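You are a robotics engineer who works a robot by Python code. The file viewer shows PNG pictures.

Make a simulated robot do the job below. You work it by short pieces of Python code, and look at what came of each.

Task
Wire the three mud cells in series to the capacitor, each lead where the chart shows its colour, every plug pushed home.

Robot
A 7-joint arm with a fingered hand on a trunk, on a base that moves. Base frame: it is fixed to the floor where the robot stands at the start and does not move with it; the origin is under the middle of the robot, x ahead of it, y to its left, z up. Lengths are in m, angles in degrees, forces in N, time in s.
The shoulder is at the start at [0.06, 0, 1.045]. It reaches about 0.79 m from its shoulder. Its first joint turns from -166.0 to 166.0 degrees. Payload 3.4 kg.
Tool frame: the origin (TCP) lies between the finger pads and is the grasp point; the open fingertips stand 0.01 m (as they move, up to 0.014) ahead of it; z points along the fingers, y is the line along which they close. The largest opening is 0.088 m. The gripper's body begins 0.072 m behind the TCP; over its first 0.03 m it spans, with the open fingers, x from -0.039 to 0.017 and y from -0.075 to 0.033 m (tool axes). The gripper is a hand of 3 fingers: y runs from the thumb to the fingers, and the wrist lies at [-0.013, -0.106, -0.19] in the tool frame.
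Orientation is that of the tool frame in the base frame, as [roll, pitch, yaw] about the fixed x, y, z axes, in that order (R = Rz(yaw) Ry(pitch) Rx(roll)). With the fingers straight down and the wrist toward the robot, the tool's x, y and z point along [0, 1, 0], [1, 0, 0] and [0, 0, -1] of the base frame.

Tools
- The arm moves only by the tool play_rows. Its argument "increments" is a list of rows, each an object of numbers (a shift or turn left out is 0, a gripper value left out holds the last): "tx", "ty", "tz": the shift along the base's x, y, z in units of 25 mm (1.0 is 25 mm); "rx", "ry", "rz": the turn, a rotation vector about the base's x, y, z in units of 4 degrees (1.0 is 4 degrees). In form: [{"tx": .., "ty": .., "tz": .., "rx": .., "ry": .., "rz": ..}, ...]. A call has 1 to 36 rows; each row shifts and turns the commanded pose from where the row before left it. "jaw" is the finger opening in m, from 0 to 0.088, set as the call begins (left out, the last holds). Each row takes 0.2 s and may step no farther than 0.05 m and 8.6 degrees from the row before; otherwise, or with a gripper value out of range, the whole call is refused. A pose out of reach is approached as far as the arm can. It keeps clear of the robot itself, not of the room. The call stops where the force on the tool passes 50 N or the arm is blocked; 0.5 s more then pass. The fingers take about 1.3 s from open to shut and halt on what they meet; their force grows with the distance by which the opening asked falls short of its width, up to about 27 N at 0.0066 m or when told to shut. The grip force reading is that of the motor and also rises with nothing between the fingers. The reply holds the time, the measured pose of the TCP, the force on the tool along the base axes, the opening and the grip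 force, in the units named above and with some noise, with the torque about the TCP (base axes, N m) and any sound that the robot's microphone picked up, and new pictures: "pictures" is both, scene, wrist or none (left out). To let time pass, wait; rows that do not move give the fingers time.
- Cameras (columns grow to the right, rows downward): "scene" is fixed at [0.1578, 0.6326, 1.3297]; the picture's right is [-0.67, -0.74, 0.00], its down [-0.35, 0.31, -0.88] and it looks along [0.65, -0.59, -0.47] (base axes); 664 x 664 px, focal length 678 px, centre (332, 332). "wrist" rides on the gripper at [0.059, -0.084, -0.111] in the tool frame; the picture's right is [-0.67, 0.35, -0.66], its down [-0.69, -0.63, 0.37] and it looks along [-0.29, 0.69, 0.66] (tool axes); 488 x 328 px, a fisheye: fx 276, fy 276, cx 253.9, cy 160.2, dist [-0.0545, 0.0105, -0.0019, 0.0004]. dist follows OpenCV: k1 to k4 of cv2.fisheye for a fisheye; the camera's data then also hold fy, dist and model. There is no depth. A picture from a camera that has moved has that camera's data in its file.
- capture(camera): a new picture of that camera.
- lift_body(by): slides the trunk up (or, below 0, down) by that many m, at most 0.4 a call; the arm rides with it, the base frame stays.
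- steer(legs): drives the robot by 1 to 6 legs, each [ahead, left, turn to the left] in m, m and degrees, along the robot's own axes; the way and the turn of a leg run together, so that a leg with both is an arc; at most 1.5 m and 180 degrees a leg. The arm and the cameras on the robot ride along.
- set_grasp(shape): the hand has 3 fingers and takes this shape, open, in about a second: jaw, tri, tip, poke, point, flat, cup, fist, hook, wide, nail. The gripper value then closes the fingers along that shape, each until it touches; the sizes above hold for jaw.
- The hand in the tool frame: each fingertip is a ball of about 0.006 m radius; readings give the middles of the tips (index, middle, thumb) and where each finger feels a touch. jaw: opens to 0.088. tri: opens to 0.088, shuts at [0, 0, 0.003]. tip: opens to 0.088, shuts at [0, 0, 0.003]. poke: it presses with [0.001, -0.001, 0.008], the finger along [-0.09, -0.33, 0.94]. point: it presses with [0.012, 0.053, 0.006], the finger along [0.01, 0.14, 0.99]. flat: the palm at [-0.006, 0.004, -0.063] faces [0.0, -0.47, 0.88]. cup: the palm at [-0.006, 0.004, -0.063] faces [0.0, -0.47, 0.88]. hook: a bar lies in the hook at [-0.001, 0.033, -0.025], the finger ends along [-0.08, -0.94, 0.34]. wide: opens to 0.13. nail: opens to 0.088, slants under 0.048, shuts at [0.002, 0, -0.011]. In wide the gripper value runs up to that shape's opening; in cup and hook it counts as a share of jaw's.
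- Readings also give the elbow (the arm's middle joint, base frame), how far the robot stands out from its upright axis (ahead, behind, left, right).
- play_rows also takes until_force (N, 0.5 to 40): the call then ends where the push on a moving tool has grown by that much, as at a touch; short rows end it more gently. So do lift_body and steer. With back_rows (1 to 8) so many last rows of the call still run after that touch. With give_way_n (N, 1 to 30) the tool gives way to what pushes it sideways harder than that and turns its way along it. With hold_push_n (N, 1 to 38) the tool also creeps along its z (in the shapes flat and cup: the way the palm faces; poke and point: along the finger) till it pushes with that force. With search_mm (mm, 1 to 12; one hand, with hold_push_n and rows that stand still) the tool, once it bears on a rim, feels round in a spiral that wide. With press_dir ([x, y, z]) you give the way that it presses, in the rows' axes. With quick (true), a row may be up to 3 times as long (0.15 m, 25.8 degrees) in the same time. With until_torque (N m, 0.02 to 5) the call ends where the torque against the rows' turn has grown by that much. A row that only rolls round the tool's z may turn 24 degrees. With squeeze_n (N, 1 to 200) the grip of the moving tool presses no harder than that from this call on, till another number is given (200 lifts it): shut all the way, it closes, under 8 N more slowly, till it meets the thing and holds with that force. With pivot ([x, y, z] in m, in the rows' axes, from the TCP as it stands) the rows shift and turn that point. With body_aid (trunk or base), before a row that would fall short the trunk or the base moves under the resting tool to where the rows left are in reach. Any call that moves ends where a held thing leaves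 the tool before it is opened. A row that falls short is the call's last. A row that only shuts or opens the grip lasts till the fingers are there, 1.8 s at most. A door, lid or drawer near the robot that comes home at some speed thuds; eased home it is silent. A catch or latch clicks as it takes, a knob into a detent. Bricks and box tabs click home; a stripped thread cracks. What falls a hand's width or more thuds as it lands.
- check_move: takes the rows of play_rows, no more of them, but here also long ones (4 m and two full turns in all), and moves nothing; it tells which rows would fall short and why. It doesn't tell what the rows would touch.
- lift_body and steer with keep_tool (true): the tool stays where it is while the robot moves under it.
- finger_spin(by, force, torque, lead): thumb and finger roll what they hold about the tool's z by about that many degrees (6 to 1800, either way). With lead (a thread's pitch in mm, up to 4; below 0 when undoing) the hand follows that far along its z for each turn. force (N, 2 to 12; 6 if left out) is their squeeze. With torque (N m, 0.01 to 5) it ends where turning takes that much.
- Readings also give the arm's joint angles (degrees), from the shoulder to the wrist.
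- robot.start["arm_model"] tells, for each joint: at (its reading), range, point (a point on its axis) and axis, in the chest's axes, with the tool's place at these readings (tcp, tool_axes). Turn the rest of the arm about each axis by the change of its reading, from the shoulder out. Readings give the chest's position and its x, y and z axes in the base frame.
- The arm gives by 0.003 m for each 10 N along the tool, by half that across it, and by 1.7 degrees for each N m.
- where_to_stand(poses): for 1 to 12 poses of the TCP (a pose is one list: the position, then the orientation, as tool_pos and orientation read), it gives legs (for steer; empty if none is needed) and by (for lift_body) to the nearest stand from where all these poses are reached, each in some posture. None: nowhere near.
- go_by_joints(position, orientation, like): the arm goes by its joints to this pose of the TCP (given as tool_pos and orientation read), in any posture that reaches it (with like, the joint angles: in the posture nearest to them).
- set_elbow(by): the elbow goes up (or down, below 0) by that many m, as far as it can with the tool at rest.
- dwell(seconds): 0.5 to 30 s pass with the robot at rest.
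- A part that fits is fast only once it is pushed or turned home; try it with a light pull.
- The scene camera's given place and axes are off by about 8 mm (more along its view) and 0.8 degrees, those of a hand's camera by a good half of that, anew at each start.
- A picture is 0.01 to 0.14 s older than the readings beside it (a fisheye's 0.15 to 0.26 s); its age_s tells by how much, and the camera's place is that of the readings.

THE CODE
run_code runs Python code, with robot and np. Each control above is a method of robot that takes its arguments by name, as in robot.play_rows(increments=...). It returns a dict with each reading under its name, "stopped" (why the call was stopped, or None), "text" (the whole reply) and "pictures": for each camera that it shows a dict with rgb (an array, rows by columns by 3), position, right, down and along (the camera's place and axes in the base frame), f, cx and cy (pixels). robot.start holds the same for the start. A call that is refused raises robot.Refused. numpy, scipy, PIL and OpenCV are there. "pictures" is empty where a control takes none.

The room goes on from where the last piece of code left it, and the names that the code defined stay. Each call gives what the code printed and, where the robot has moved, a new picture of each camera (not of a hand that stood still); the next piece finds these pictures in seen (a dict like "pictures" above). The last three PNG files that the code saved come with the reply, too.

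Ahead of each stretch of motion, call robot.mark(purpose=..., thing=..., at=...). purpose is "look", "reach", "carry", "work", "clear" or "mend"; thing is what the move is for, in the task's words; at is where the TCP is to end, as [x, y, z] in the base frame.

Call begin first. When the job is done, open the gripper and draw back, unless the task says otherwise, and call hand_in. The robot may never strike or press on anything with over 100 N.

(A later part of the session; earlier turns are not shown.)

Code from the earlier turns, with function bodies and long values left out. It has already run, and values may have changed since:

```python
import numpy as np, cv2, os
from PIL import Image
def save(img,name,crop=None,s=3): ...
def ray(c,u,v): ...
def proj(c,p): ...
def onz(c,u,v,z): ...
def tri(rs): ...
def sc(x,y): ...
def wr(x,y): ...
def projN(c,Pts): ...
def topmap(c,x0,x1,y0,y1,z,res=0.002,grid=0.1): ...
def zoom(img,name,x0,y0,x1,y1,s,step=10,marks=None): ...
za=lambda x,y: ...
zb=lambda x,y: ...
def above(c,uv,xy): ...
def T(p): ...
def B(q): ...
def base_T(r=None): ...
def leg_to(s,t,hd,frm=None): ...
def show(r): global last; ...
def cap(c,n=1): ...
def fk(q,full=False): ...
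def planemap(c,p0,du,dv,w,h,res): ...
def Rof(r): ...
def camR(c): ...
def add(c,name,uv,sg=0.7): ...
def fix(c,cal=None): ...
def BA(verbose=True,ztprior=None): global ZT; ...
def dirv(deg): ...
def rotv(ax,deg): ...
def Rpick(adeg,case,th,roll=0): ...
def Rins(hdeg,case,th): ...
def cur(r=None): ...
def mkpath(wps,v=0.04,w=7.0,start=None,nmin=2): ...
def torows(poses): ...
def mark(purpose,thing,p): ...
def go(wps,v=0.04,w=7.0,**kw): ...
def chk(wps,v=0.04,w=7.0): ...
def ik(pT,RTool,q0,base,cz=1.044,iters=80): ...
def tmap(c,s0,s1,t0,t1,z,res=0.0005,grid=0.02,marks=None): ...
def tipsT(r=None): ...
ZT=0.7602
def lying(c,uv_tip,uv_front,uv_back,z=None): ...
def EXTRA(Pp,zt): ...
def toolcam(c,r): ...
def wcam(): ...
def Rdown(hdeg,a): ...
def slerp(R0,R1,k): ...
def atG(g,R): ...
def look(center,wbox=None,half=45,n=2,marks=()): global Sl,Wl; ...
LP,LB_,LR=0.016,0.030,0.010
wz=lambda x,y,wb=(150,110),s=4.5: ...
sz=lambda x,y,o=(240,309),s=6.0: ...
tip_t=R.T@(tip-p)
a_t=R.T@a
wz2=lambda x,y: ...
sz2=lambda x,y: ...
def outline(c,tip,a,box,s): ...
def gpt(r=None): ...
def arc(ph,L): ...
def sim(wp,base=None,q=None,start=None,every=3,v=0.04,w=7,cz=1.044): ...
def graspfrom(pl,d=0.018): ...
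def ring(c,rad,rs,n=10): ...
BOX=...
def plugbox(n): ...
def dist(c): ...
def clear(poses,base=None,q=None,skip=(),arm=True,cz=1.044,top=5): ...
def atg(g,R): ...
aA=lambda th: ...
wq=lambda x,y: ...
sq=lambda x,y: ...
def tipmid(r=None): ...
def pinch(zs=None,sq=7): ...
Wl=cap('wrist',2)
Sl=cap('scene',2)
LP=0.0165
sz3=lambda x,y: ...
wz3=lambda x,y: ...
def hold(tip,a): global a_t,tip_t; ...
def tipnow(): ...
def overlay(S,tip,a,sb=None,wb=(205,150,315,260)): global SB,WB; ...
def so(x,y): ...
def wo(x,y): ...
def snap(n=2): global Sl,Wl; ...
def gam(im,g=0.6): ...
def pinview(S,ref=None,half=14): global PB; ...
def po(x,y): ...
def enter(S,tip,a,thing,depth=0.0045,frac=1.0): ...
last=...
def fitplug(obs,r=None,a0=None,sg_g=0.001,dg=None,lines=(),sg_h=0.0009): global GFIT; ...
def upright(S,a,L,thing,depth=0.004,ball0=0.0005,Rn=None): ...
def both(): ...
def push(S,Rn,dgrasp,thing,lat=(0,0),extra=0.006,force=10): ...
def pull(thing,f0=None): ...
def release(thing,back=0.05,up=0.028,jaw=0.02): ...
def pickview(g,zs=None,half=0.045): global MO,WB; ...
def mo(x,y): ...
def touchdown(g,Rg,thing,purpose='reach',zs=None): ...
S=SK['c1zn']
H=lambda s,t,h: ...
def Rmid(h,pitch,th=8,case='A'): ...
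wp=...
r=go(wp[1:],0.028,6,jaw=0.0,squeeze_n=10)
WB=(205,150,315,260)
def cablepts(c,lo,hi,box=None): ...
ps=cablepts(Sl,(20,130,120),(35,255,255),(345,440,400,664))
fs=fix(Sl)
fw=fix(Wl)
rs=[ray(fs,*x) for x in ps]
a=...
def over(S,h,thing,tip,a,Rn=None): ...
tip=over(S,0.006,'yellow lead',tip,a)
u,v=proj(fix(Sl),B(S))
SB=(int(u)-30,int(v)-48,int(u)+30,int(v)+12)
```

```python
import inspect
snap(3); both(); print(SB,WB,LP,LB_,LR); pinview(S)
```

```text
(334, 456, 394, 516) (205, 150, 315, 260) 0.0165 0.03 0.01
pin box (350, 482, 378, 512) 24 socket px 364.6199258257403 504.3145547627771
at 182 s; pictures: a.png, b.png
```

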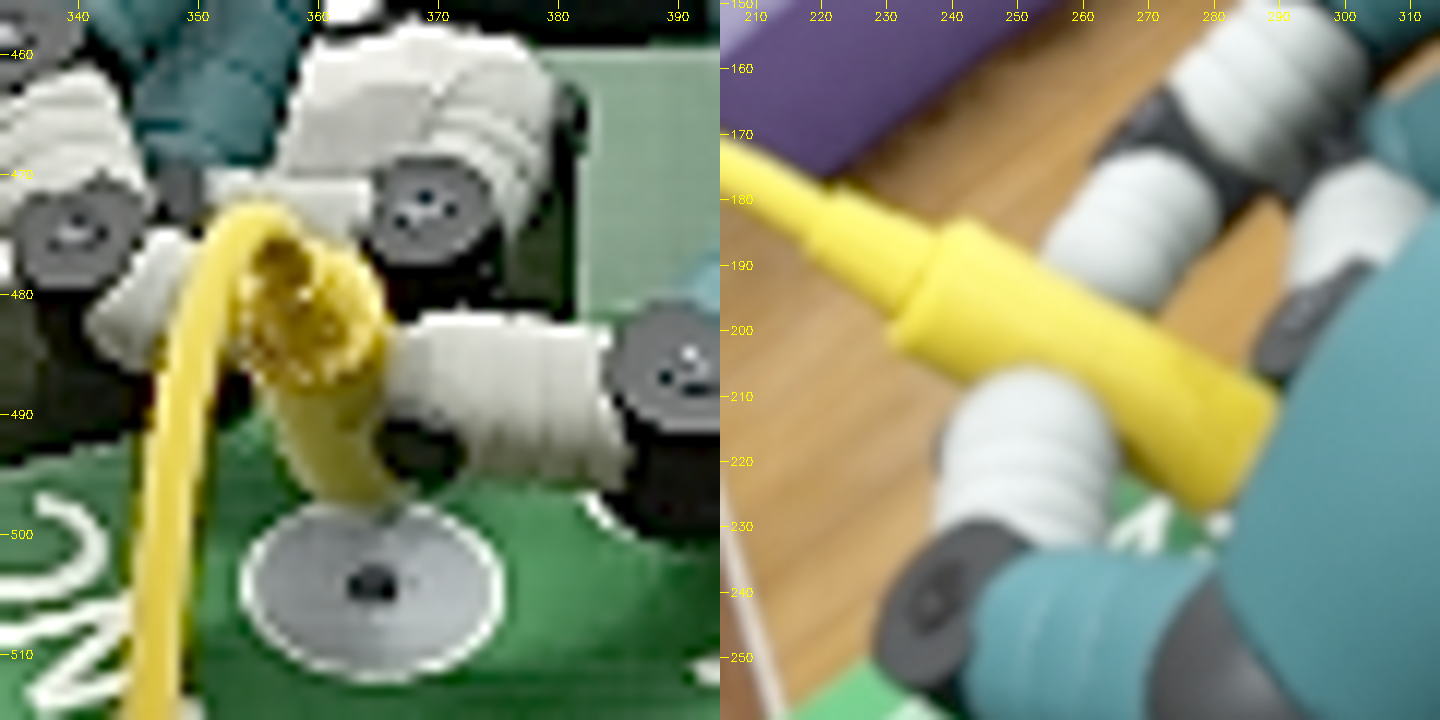

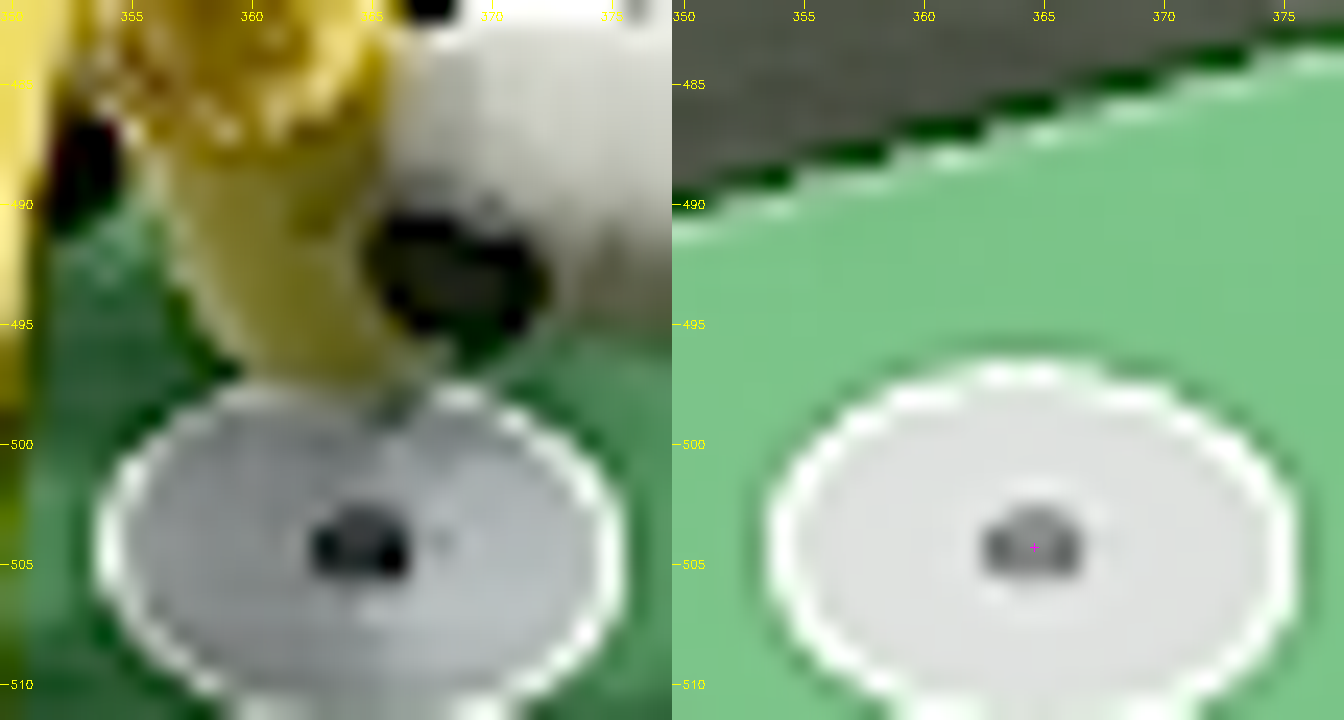

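```python
obs=[(Sl,LP+LB_,*so(314,305),0.6),(Wl,LP+LB_,*wo(932,275),0.8),(Wl,LP,*wo(1250,455),2.0),(Wl,LP+LB_+LR,*wo(826,214),1.0)]
t1,a1=fitplug(obs,a0=a,dg=0.033,lines=[(Sl,*so(352,470),0.5)])
print('ball-S',((t1-a1*0.002-S)*1e3).round(1))
overlay(S,t1,a1)
# contrast-stretched pin view
u,v=proj(fix(Sl),B(S)); im=Sl['rgb'][int(v)-12:int(v)+8,int(u)-10:int(u)+12].astype(float)
g=im.mean(2); g=np.clip((g-60)/(170-60),0,1)*255
Image.fromarray(g.astype(np.uint8)).resize((22*30,20*30),Image.BICUBIC).save('b.png'); print(int(u)-10,int(v)-12)
```

```text
tip [0.1073 0.3548 0.8593] +- [1.4 0.8 0.9] axis [ 0.3486 -0.2623 -0.8998] tilt 25.9 tool axis [-0.9612  0.0611 -0.2689] grasp at 0.0333 dh [0.2 0.5 0. ] res [ 0.2  0.1  0.1  0.4 -0.4  0.4 -0.4 -0.4 -1.3 -0.7 -0.3 -0.   0.3  0.5  0.   0.4  0.1]
ball-S [-0.1  0.8  6.2]
scene box (334, 456, 394, 516) 12 wrist box (205, 150, 315, 260) 6.545454545454546
354 492
at 182 s; pictures: a.png, b.png
```

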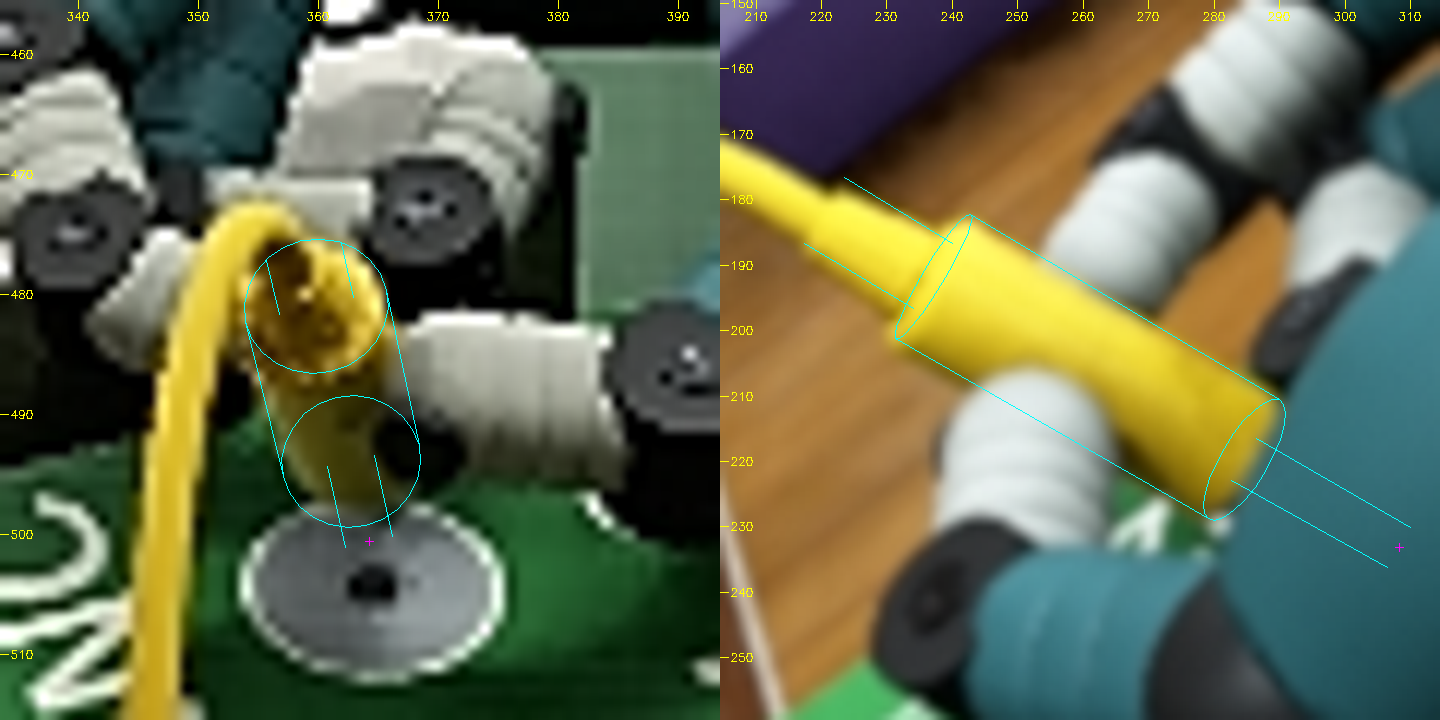

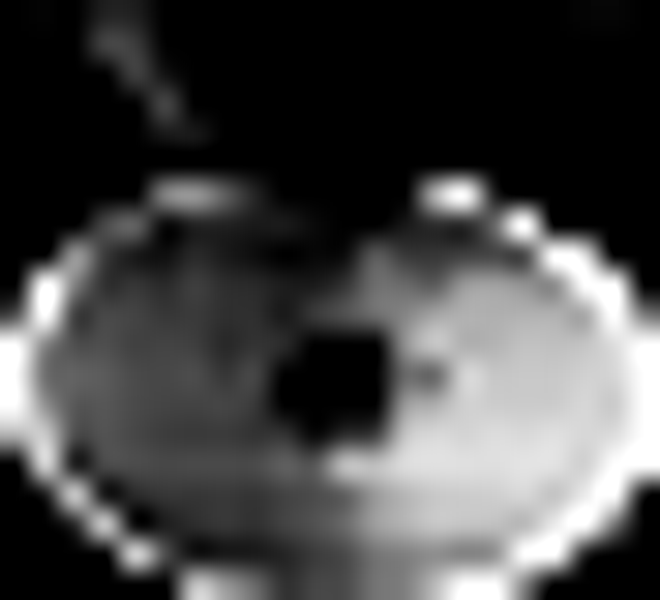

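```python
tip=(tip+t1)/2; a=a1
tip=over(S,0.0005,'yellow plug into cell 1 zinc socket',tip,a)
snap(3); overlay(S,tip,a); pinview(S)
```

```text
t 183.0 stopped None | TCP(table) [0.0891 0.3722 0.8781] ori [179.4, -80.0, 113.2] F [ 0.0961 -0.5008  0.1   ] w 0.0059 grip 3.9
   q [6.5, 68.8, 22.0, 74.5, -3.0, -42.6, 65.0] base [ 0.219 -0.369 90.369] chest z 1.0439
scene box (334, 456, 394, 516) 12 wrist box (205, 150, 315, 260) 6.545454545454546
pin box (350, 482, 378, 512) 24 socket px 364.6199258257403 504.3145547627771
at 184 s; pictures: scene, wrist, a.png, b.png
```

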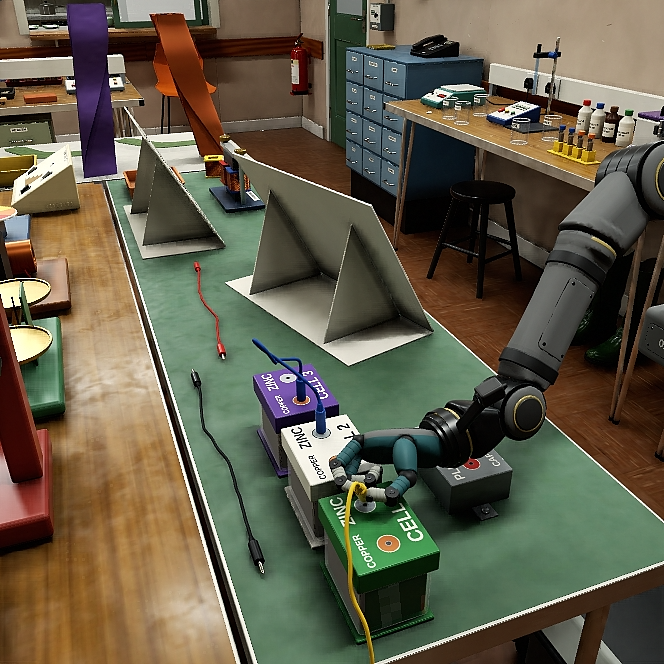

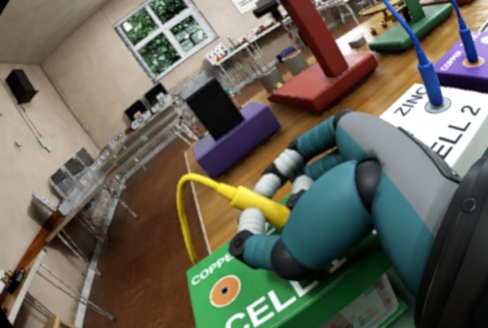

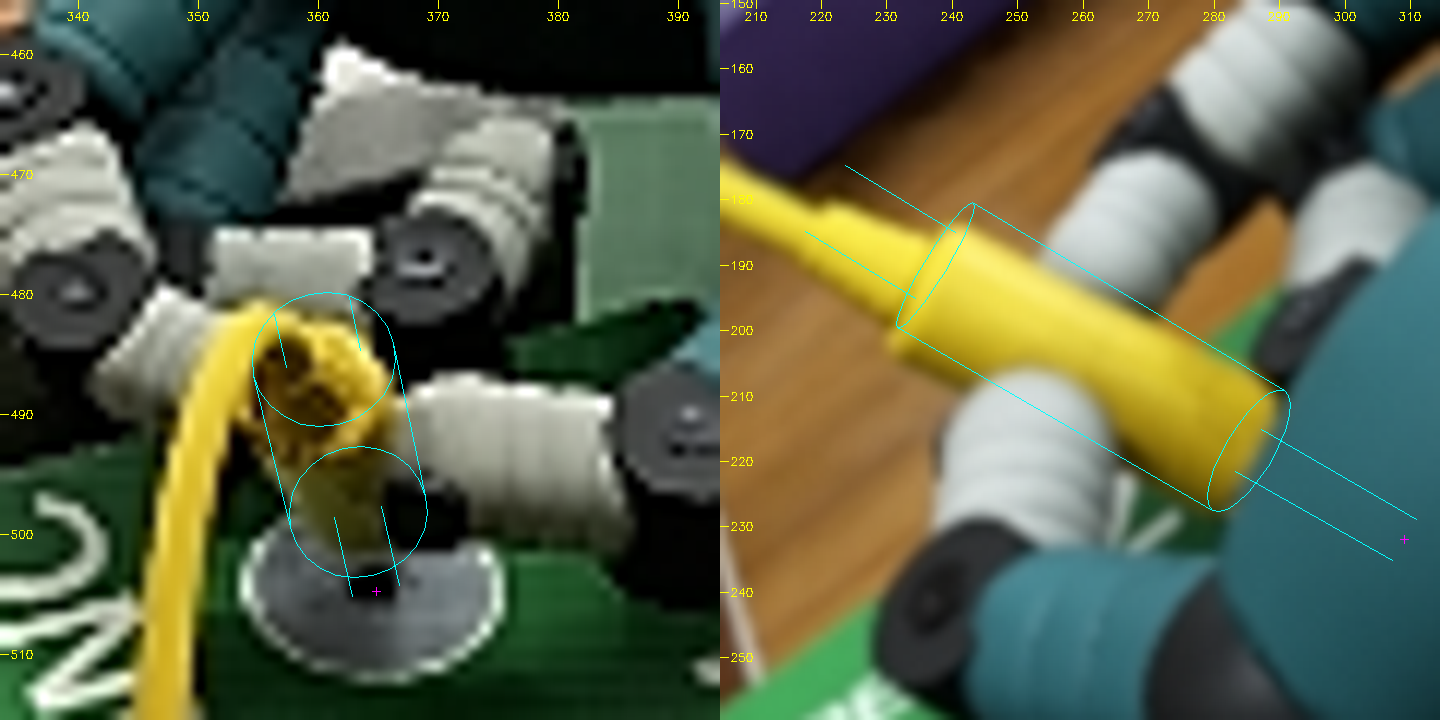

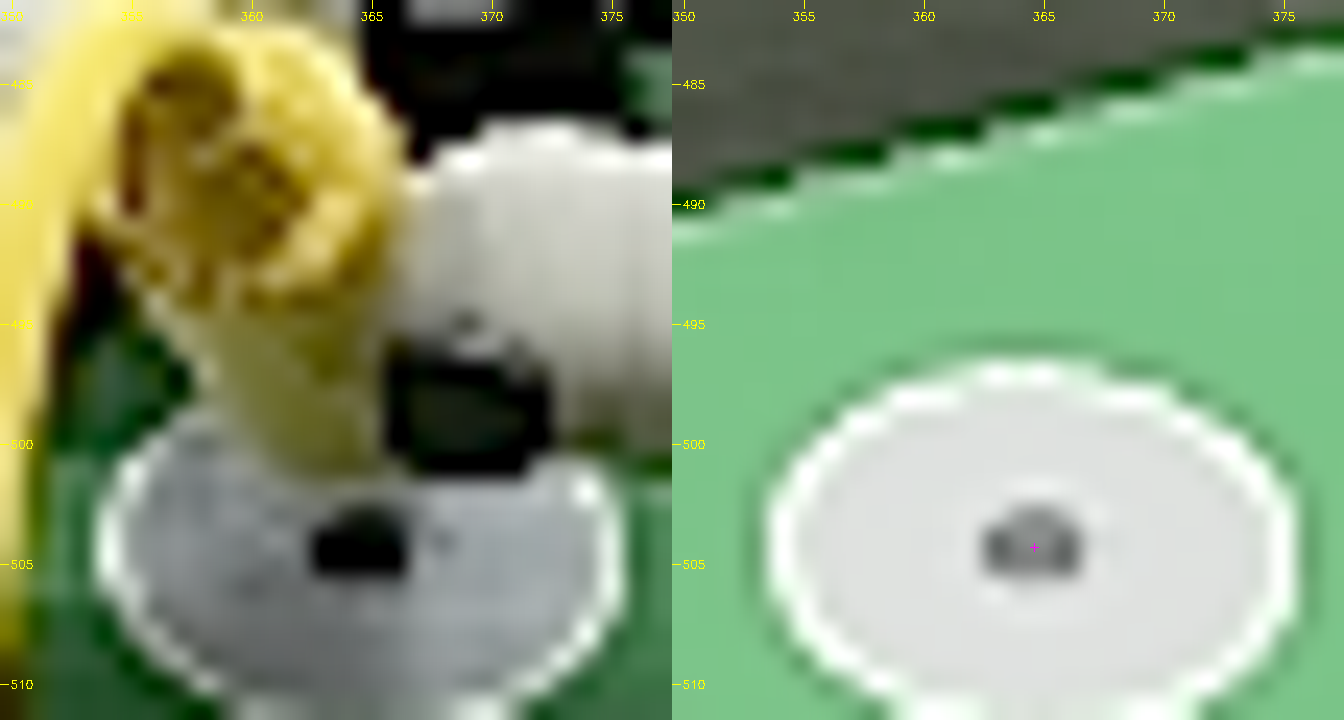

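```python
snap(6); both(); pinview(S)
u,v=proj(fix(Sl),B(S)); im=Sl['rgb'][int(v)-12:int(v)+8,int(u)-10:int(u)+12].astype(float)
g=np.clip((im-10)/(170-10),0,1)*255
Image.fromarray(g.astype(np.uint8)).resize((22*30,20*30),Image.NEAREST).save('c.png'); print(int(u)-10,int(v)-12)
c=fix(Sl); print('view dir',(S-T(c['position']))/np.linalg.norm(S-T(c['position'])),np.linalg.norm(S-T(c['position'])))
print(last['fingertips'],last.get('touch'))
```

```text
pin box (350, 482, 378, 512) 24 socket px 364.6199258257404 504.3145547627771
354 492
view dir [ 0.6768 -0.3003 -0.6721] 0.7026316230776748
[[0.0033, 0.0075, -0.01], [-0.0076, -0.002, -0.0473], [0.0029, -0.0127, -0.011]] [[0.0032, 0.0039, -0.0106], None, [0.003, -0.0081, -0.0103]]
at 188 s; pictures: a.png, b.png, c.png
```

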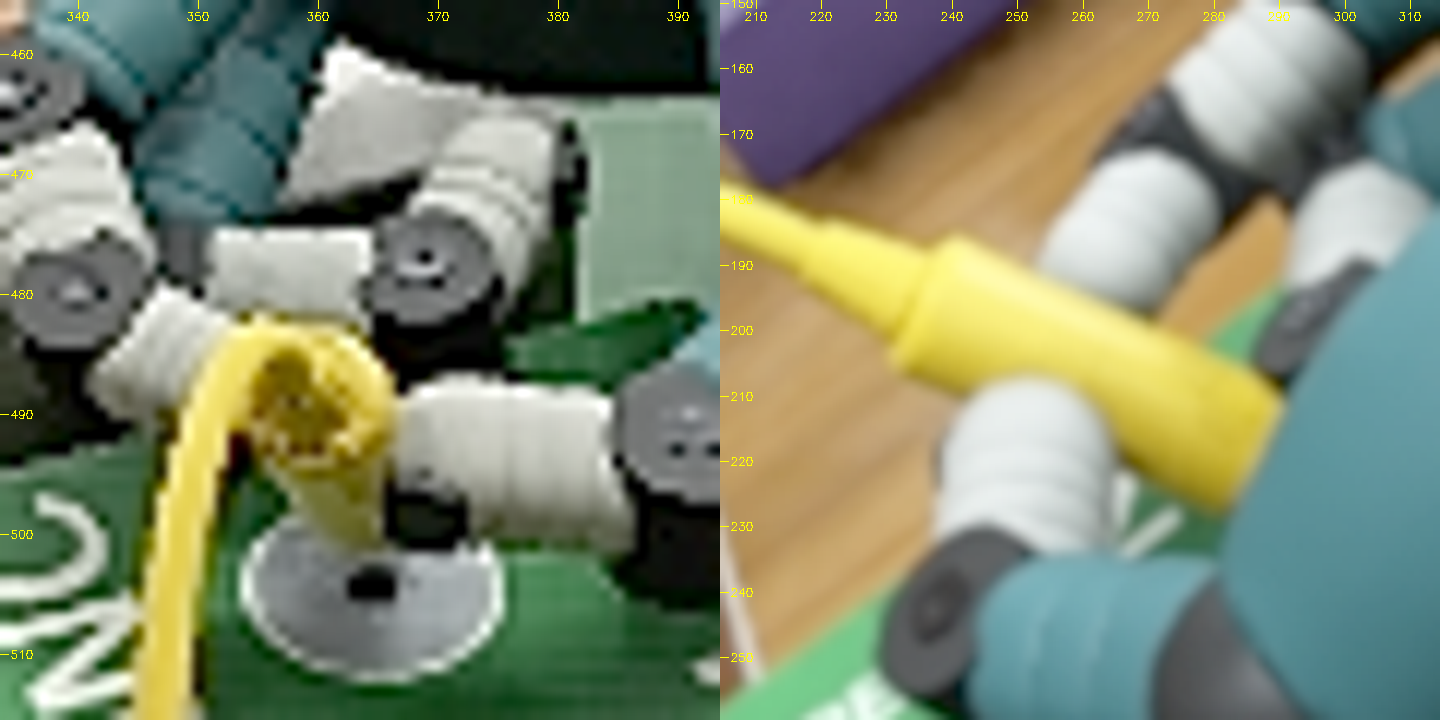

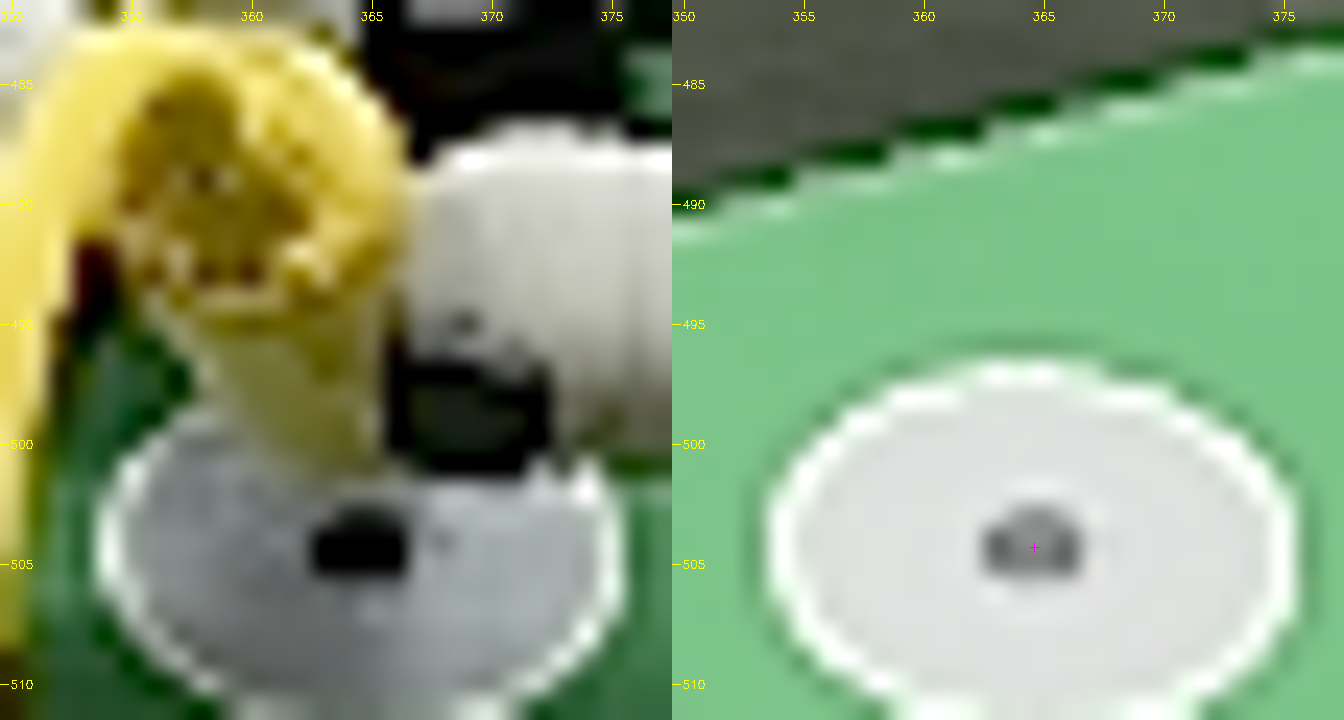

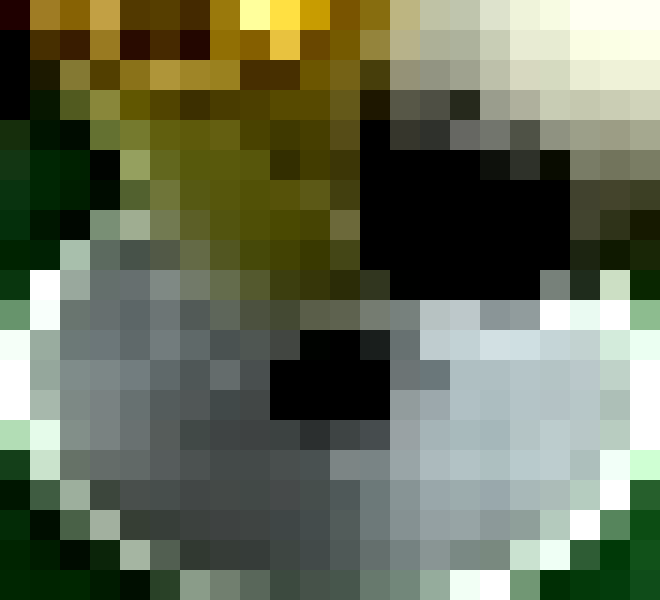

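```python
obs=[(Sl,LP+LB_,*so(314,393),0.6),(Sl,LP,362.8,496.2,0.8),(Wl,LP+LB_,*wo(927,299),0.8),(Wl,LP,*wo(1255,450),2.0),(Wl,LP+LB_+LR,*wo(818,248),1.0)]
t1,a1=fitplug(obs,a0=a,dg=0.033)
print('ball-S',((t1-a1*0.002-S)*1e3).round(1))
overlay(S,t1,a1)
```

```text
tip [0.1106 0.3526 0.8553] +- [1.  1.2 0.9] axis [ 0.4543 -0.3245 -0.8296] tilt 33.9 tool axis [-0.9127  0.0924 -0.3979] grasp at 0.0339 dh [0.4 0.2 0.3] res [-0.  -0.1  0.3  0.6 -0.1  0.1  0.7  0.1 -1.1 -0.3 -0.9 -0.5 -0.3 -0.   0.4  0.2  0.3  1.2]
ball-S [ 3.  -1.3  2.1]
scene box (334, 456, 394, 516) 12 wrist box (205, 150, 315, 260) 6.545454545454546
at 188 s; pictures: a.png
```

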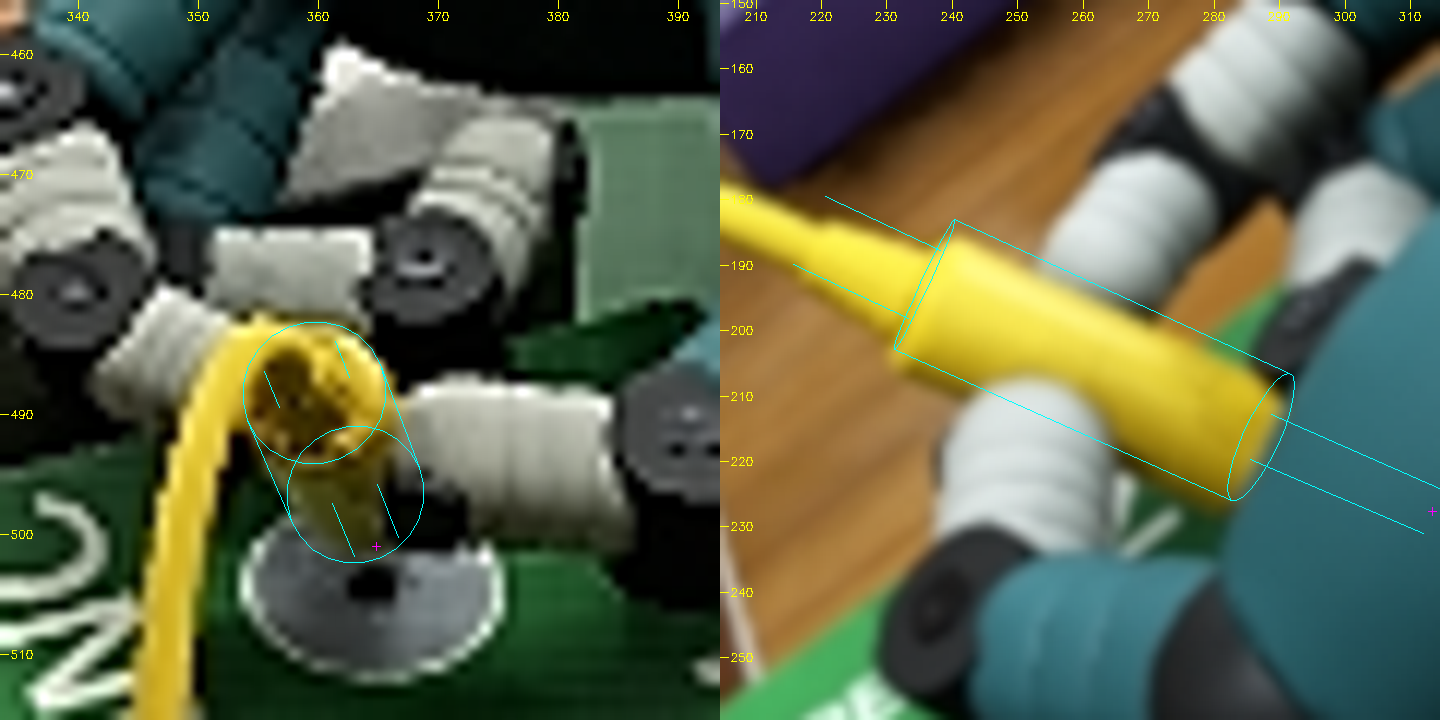

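```python
tip,a=t1,a1
hz=-a*[1,1,0]; hz/=np.linalg.norm(hz)
p,R=cur(); d=S+hz*0.0012+[0,0,0.0]-(tip-a*0.002); print(d*1e3)
mark('mend','yellow plug into cell 1 zinc socket',p+d)
dh=d*[1,1,0]
poses=[(p,R),(p+dh*0.35+[0,0,0.001],R),(p+dh*0.85+[0,0,0.001],R),(p+dh+[0,0,-0.0005],R),(p+d,R),(p+d,R)]
r=robot.play_rows(increments=torows(poses)); show(r); tip=tip+d
snap(4); both(); pinview(S)
```

```text
[-3.9739  1.9546 -2.0635]
t 189.6 stopped None | TCP(table) [0.0839 0.3742 0.8762] ori [179.2, -79.9, 113.5] F [-1.643   1.3822  2.3   ] w 0.0057 grip 8.9
   q [5.8, 69.6, 22.0, 73.3, -2.4, -42.3, 64.5] base [ 0.219 -0.369 90.369] chest z 1.044
pin box (350, 482, 378, 512) 24 socket px 364.61992582574027 504.3145547627772
at 190 s; pictures: scene, wrist, a.png, b.png
```

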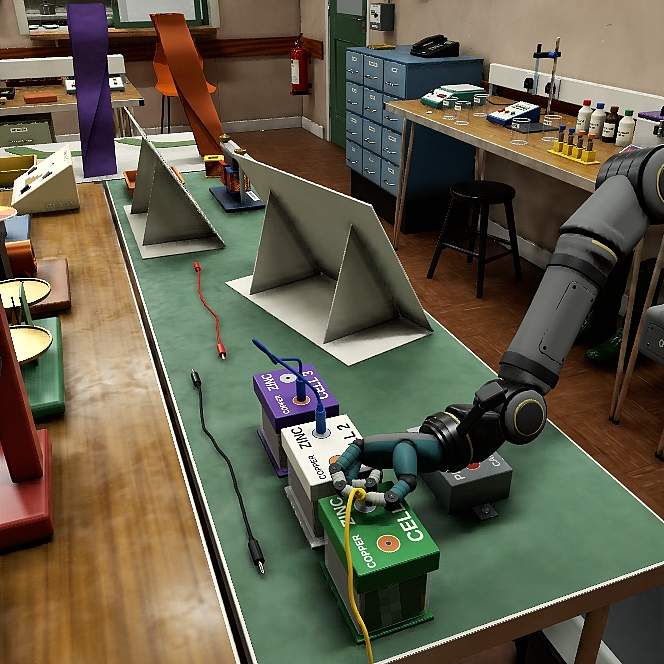

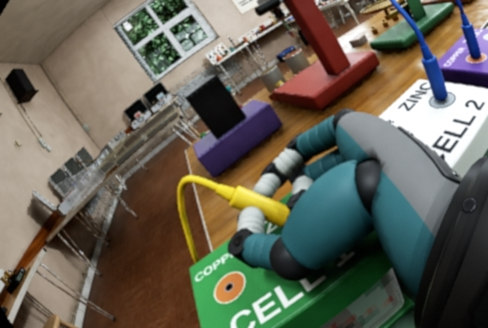

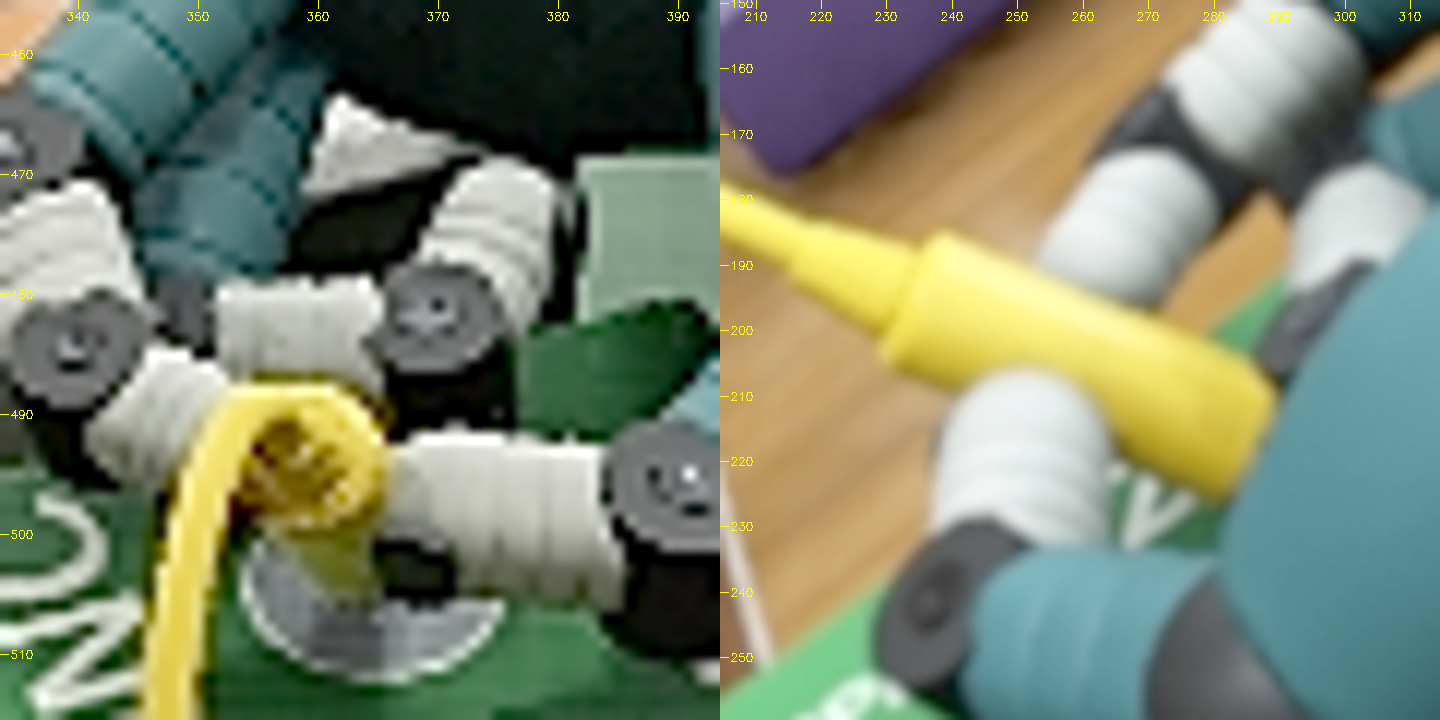

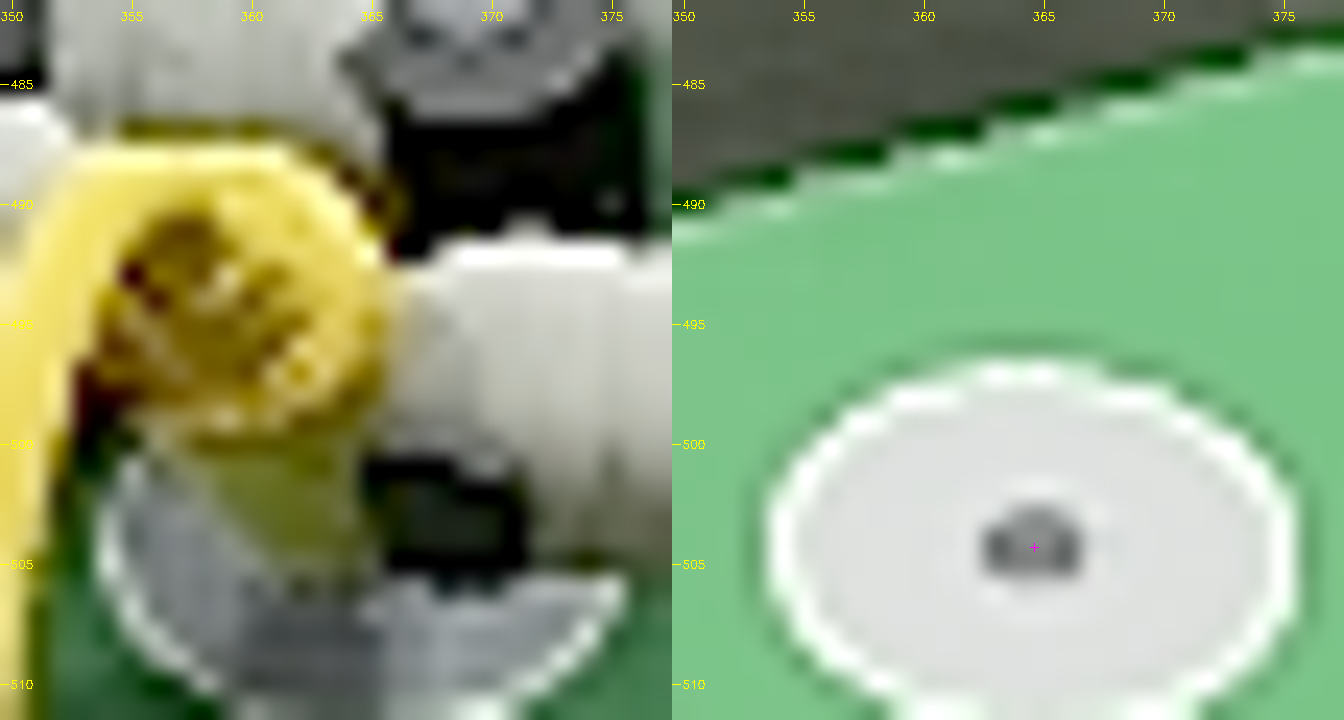

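```python
obs=[(Sl,LP+LB_,*so(308,460),0.6),(Sl,LP,362.6,500.6,0.8),(Wl,LP+LB_,*wo(915,297),0.8),(Wl,LP,*wo(1255,438),2.0),(Wl,LP+LB_+LR,*wo(805,246),1.0)]
t1,a1=fitplug(obs,a0=a,dg=0.033)
print('ball-S',((t1-a1*0.002-S)*1e3).round(1),'g-S',(gpt()-S)*1e3,(GFIT-S)*1e3,np.linalg.norm(GFIT-S))
print(last['fingertips'],last.get('touch'))
```

```text
tip [0.1065 0.3544 0.8546] +- [1.  1.2 0.9] axis [ 0.4788 -0.3444 -0.8075] tilt 36.1 tool axis [-0.8973  0.0942 -0.4313] grasp at 0.0332 dh [0.2 0.2 0.1] res [-0.1 -0.2  0.3  0.4  0.2  0.1  0.3  0.3 -0.7  0.1 -1.  -0.6 -0.3 -0.   0.2  0.2  0.1  0.2]
ball-S [-1.1  0.5  1.3] g-S [-17.6763  10.8901  26.2118] [-17.0205  10.6506  26.1406] 0.032961534399215064
[[0.0033, 0.0075, -0.01], [-0.0073, -0.0023, -0.0482], [0.0029, -0.0127, -0.011]] [[0.0027, 0.0037, -0.0102], None, [0.0036, -0.0077, -0.0106]]
at 190 s; pictures: none, as the robot has not moved
```

```python
g=(gpt()+GFIT)/2; bs=S+np.array([-0.0008,0.0006,0.0012]); v=bs-gpt(); L=np.linalg.norm(v); print(v/L,L)
r=upright(S,v/L,L,'yellow plug into cell 1 zinc socket',depth=0.004,ball0=0.0005,Rn=Rdown(135,aA(14)))
snap(3); both()
```

```text
[ 0.5294 -0.3228 -0.7846] 0.03187920647683647
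t 191.3 stopped None | TCP(table) [0.101  0.3629 0.8781] ori [-178.8, -76.1, 111.4] F [-0.0549 -0.1303 -0.5   ] w 0.0058 grip 4.3
   q [7.8, 64.8, 21.1, 79.3, -1.8, -40.2, 63.5] base [ 0.219 -0.369 90.369] chest z 1.0439
  mean F [-0.1327 -0.4428 -0.52  ] g-S [-0.4 -0.1 28.4] [[0.003, 0.0071, -0.0107], [-0.0068, -0.0018, -0.0495], [0.0023, -0.0116, -0.0107]] [[0.0028, 0.0034, -0.0104], None, [0.0032, -0.0081, -0.0108]]
at 192 s; pictures: scene, wrist, a.png
```

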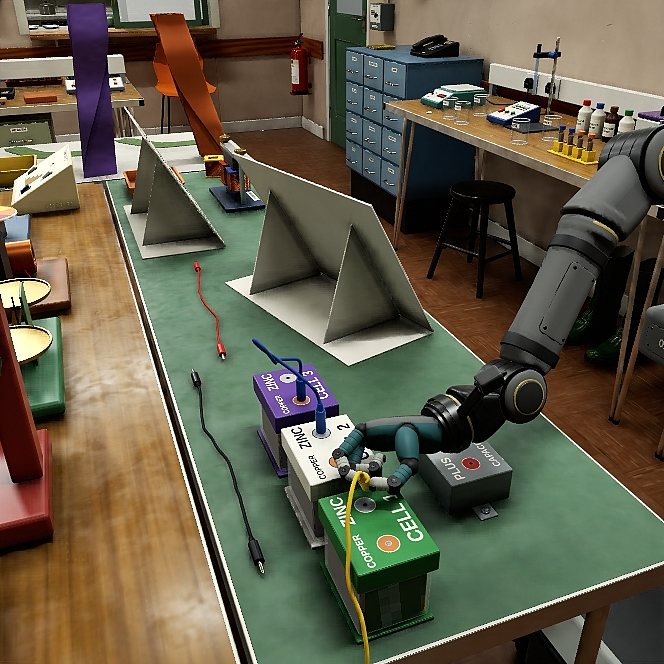

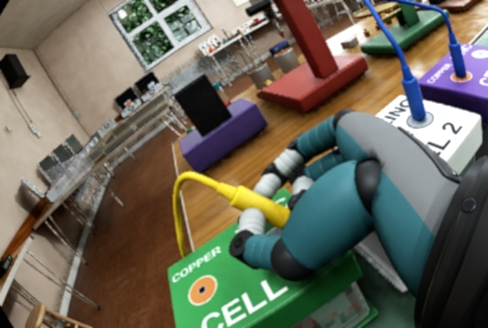

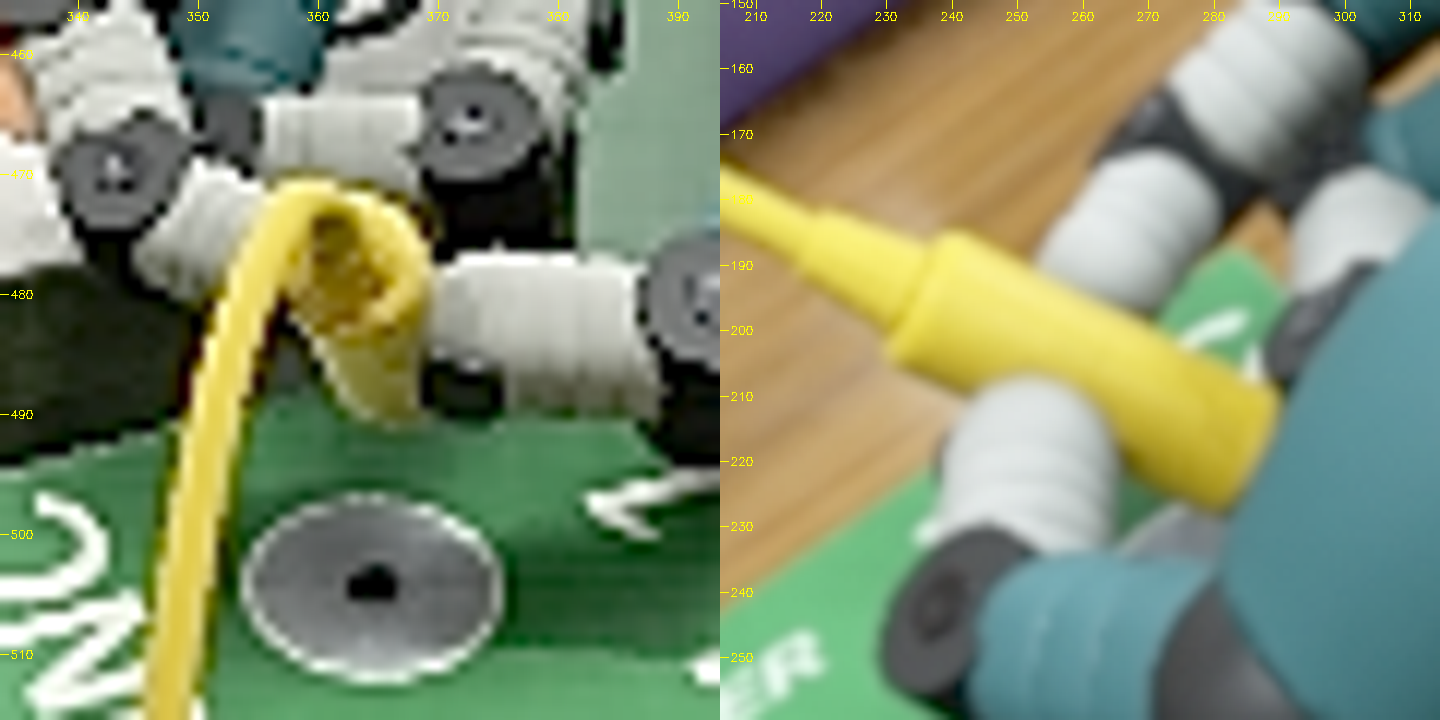

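```python
obs=[(Sl,LP+LB_,*so(358,272),0.6),(Sl,LP,367.0,485.5,0.8),(Wl,LP+LB_,*wo(928,297),0.8),(Wl,LP,*wo(1250,450),2.0),(Wl,LP+LB_+LR,*wo(812,237),1.0)]
tip,a=fitplug(obs,a0=a,dg=0.033); hold(tip,a)
print('ball-S',((tip-a*0.002-S)*1e3).round(1))
p,R=cur()
for h,th in [(135,0),(120,0),(108,0),(108,-4),(100,0)]:
    Rn=Rdown(h,aA(th)); an=Rn@a_t; pn=S+[0,0,0.006]+an*0.002-Rn@tip_t
    print(h,th,'tilt',np.degrees(np.arccos(-an[2])).round(1),pn)
    clear(mkpath([((p+pn)/2+[0,0,0.004],slerp(R,Rn,.5)),(pn,Rn),(pn-[0,0,0.006],Rn)]))
print(BOX.keys())
```

```text
tip [0.1231 0.3425 0.8564] +- [1.  1.2 0.9] axis [ 0.4665 -0.3526 -0.8112] tilt 35.8 tool axis [-0.9261  0.0873 -0.3671] grasp at 0.0332 dh [ 0.  -0.1  0. ] res [-0.1 -0.3  0.1  0.4 -0.4 -0.2  0.6  0.3 -0.1  0.4 -0.7 -0.2 -0.3  0.   0.  -0.1  0.   0.3]
ball-S [ 15.5 -11.3   3.1]
135 0 tilt 22.2 [0.0893 0.37   0.8873]
clear: [(('palm', 'c2'), 1, 4), (('palm', 'c1'), 3, 4), (('fing', 'c1'), 3, 4), (('fing', 'c2'), 7, 0), (('wrist', 'cap'), 12, 4)] ik err 0.0 q [  8.  75.  24.  71. -10. -51.  73.]
120 0 tilt 22.2 [0.0939 0.374  0.8873]
clear: [(('palm', 'c1'), 1, 6), (('palm', 'c2'), 3, 6), (('fing', 'c1'), 5, 6), (('fing', 'c2'), 7, 0), (('thumb', 'c1'), 15, 6)] ik err 0.0001 q [  0.  76.  23.  68.  14. -59.  60.]
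108 0 tilt 22.2 [0.0982 0.3762 0.8873]
clear: [(('palm', 'c1'), 1, 7), (('fing', 'c1'), 6, 7), (('fing', 'c2'), 6, 7), (('palm', 'c2'), 7, 7), (('thumb', 'c1'), 14, 7)] ik err 0.0 q [ -5.  79.  24.  60.  30. -64.  50.]
108 -4 tilt 18.3 [0.0988 0.3744 0.8889]
clear: [(('palm', 'c1'), -2, 7), (('palm', 'c2'), 5, 7), (('fing', 'c2'), 6, 7), (('fing', 'c1'), 6, 7), (('thumb', 'c1'), 12, 7)] ik err 0.0 q [ -5.  82.  24.  58.  26. -67.  53.]
100 0 tilt 22.2 [0.1013 0.3772 0.8873]
clear: [(('palm', 'c1'), 0, 8), (('fing', 'c2'), 6, 8), (('fing', 'c1'), 7, 8), (('palm', 'c2'), 11, 8), (('thumb', 'c1'), 14, 8)] ik err 0.0001 q [ -9.  84.  24.  51.  39. -68.  43.]
dict_keys(['c1', 'c2', 'c3', 'cap', 'table', 'p_c3cu', 'p_c2zn'])
at 192 s; pictures: none, as the robot has not moved
```

```python
Rn=Rdown(110,aA(4)); an=Rn@a_t; pn=S+[0,0,0.006]+an*0.002-Rn@tip_t
mark('mend','yellow plug over cell 1 zinc socket',pn)
wp=[(p*0.65+pn*0.35+[0,0,0.005],slerp(R,Rn,.35)),(pn+[0,0,0.002],slerp(R,Rn,.9)),(pn,Rn)]
clear(mkpath(wp,0.01,4))
r=go(wp,v=0.01,w=4); tip,a=tipnow()
snap(3); both(); pinview(S)
```

```text
clear: [(('fing', 'c2'), 7, 0), (('palm', 'c1'), 9, 9), (('fing', 'c1'), 12, 9), (('palm', 'c2'), 12, 0), (('thumb', 'c1'), 18, 0)] ik err 0.0002 q [ -5.  75.  23.  64.  32. -60.  47.]
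t 195.0 stopped None | TCP(table) [0.0975 0.3773 0.8857] ori [180.0, -85.8, 88.1] F [ 0.2572  0.4288 -0.3   ] w 0.0052 grip 4.6
   q [-4.1, 74.9, 23.1, 65.0, 31.3, -60.6, 47.6] base [ 0.219 -0.369 90.369] chest z 1.0439
   rows 9 err mm [-0.6  0.3 -0.1] deg 0.34
pin box (350, 482, 378, 512) 24 socket px 364.6199258257403 504.3145547627771
at 196 s; pictures: scene, wrist, a.png, b.png
```

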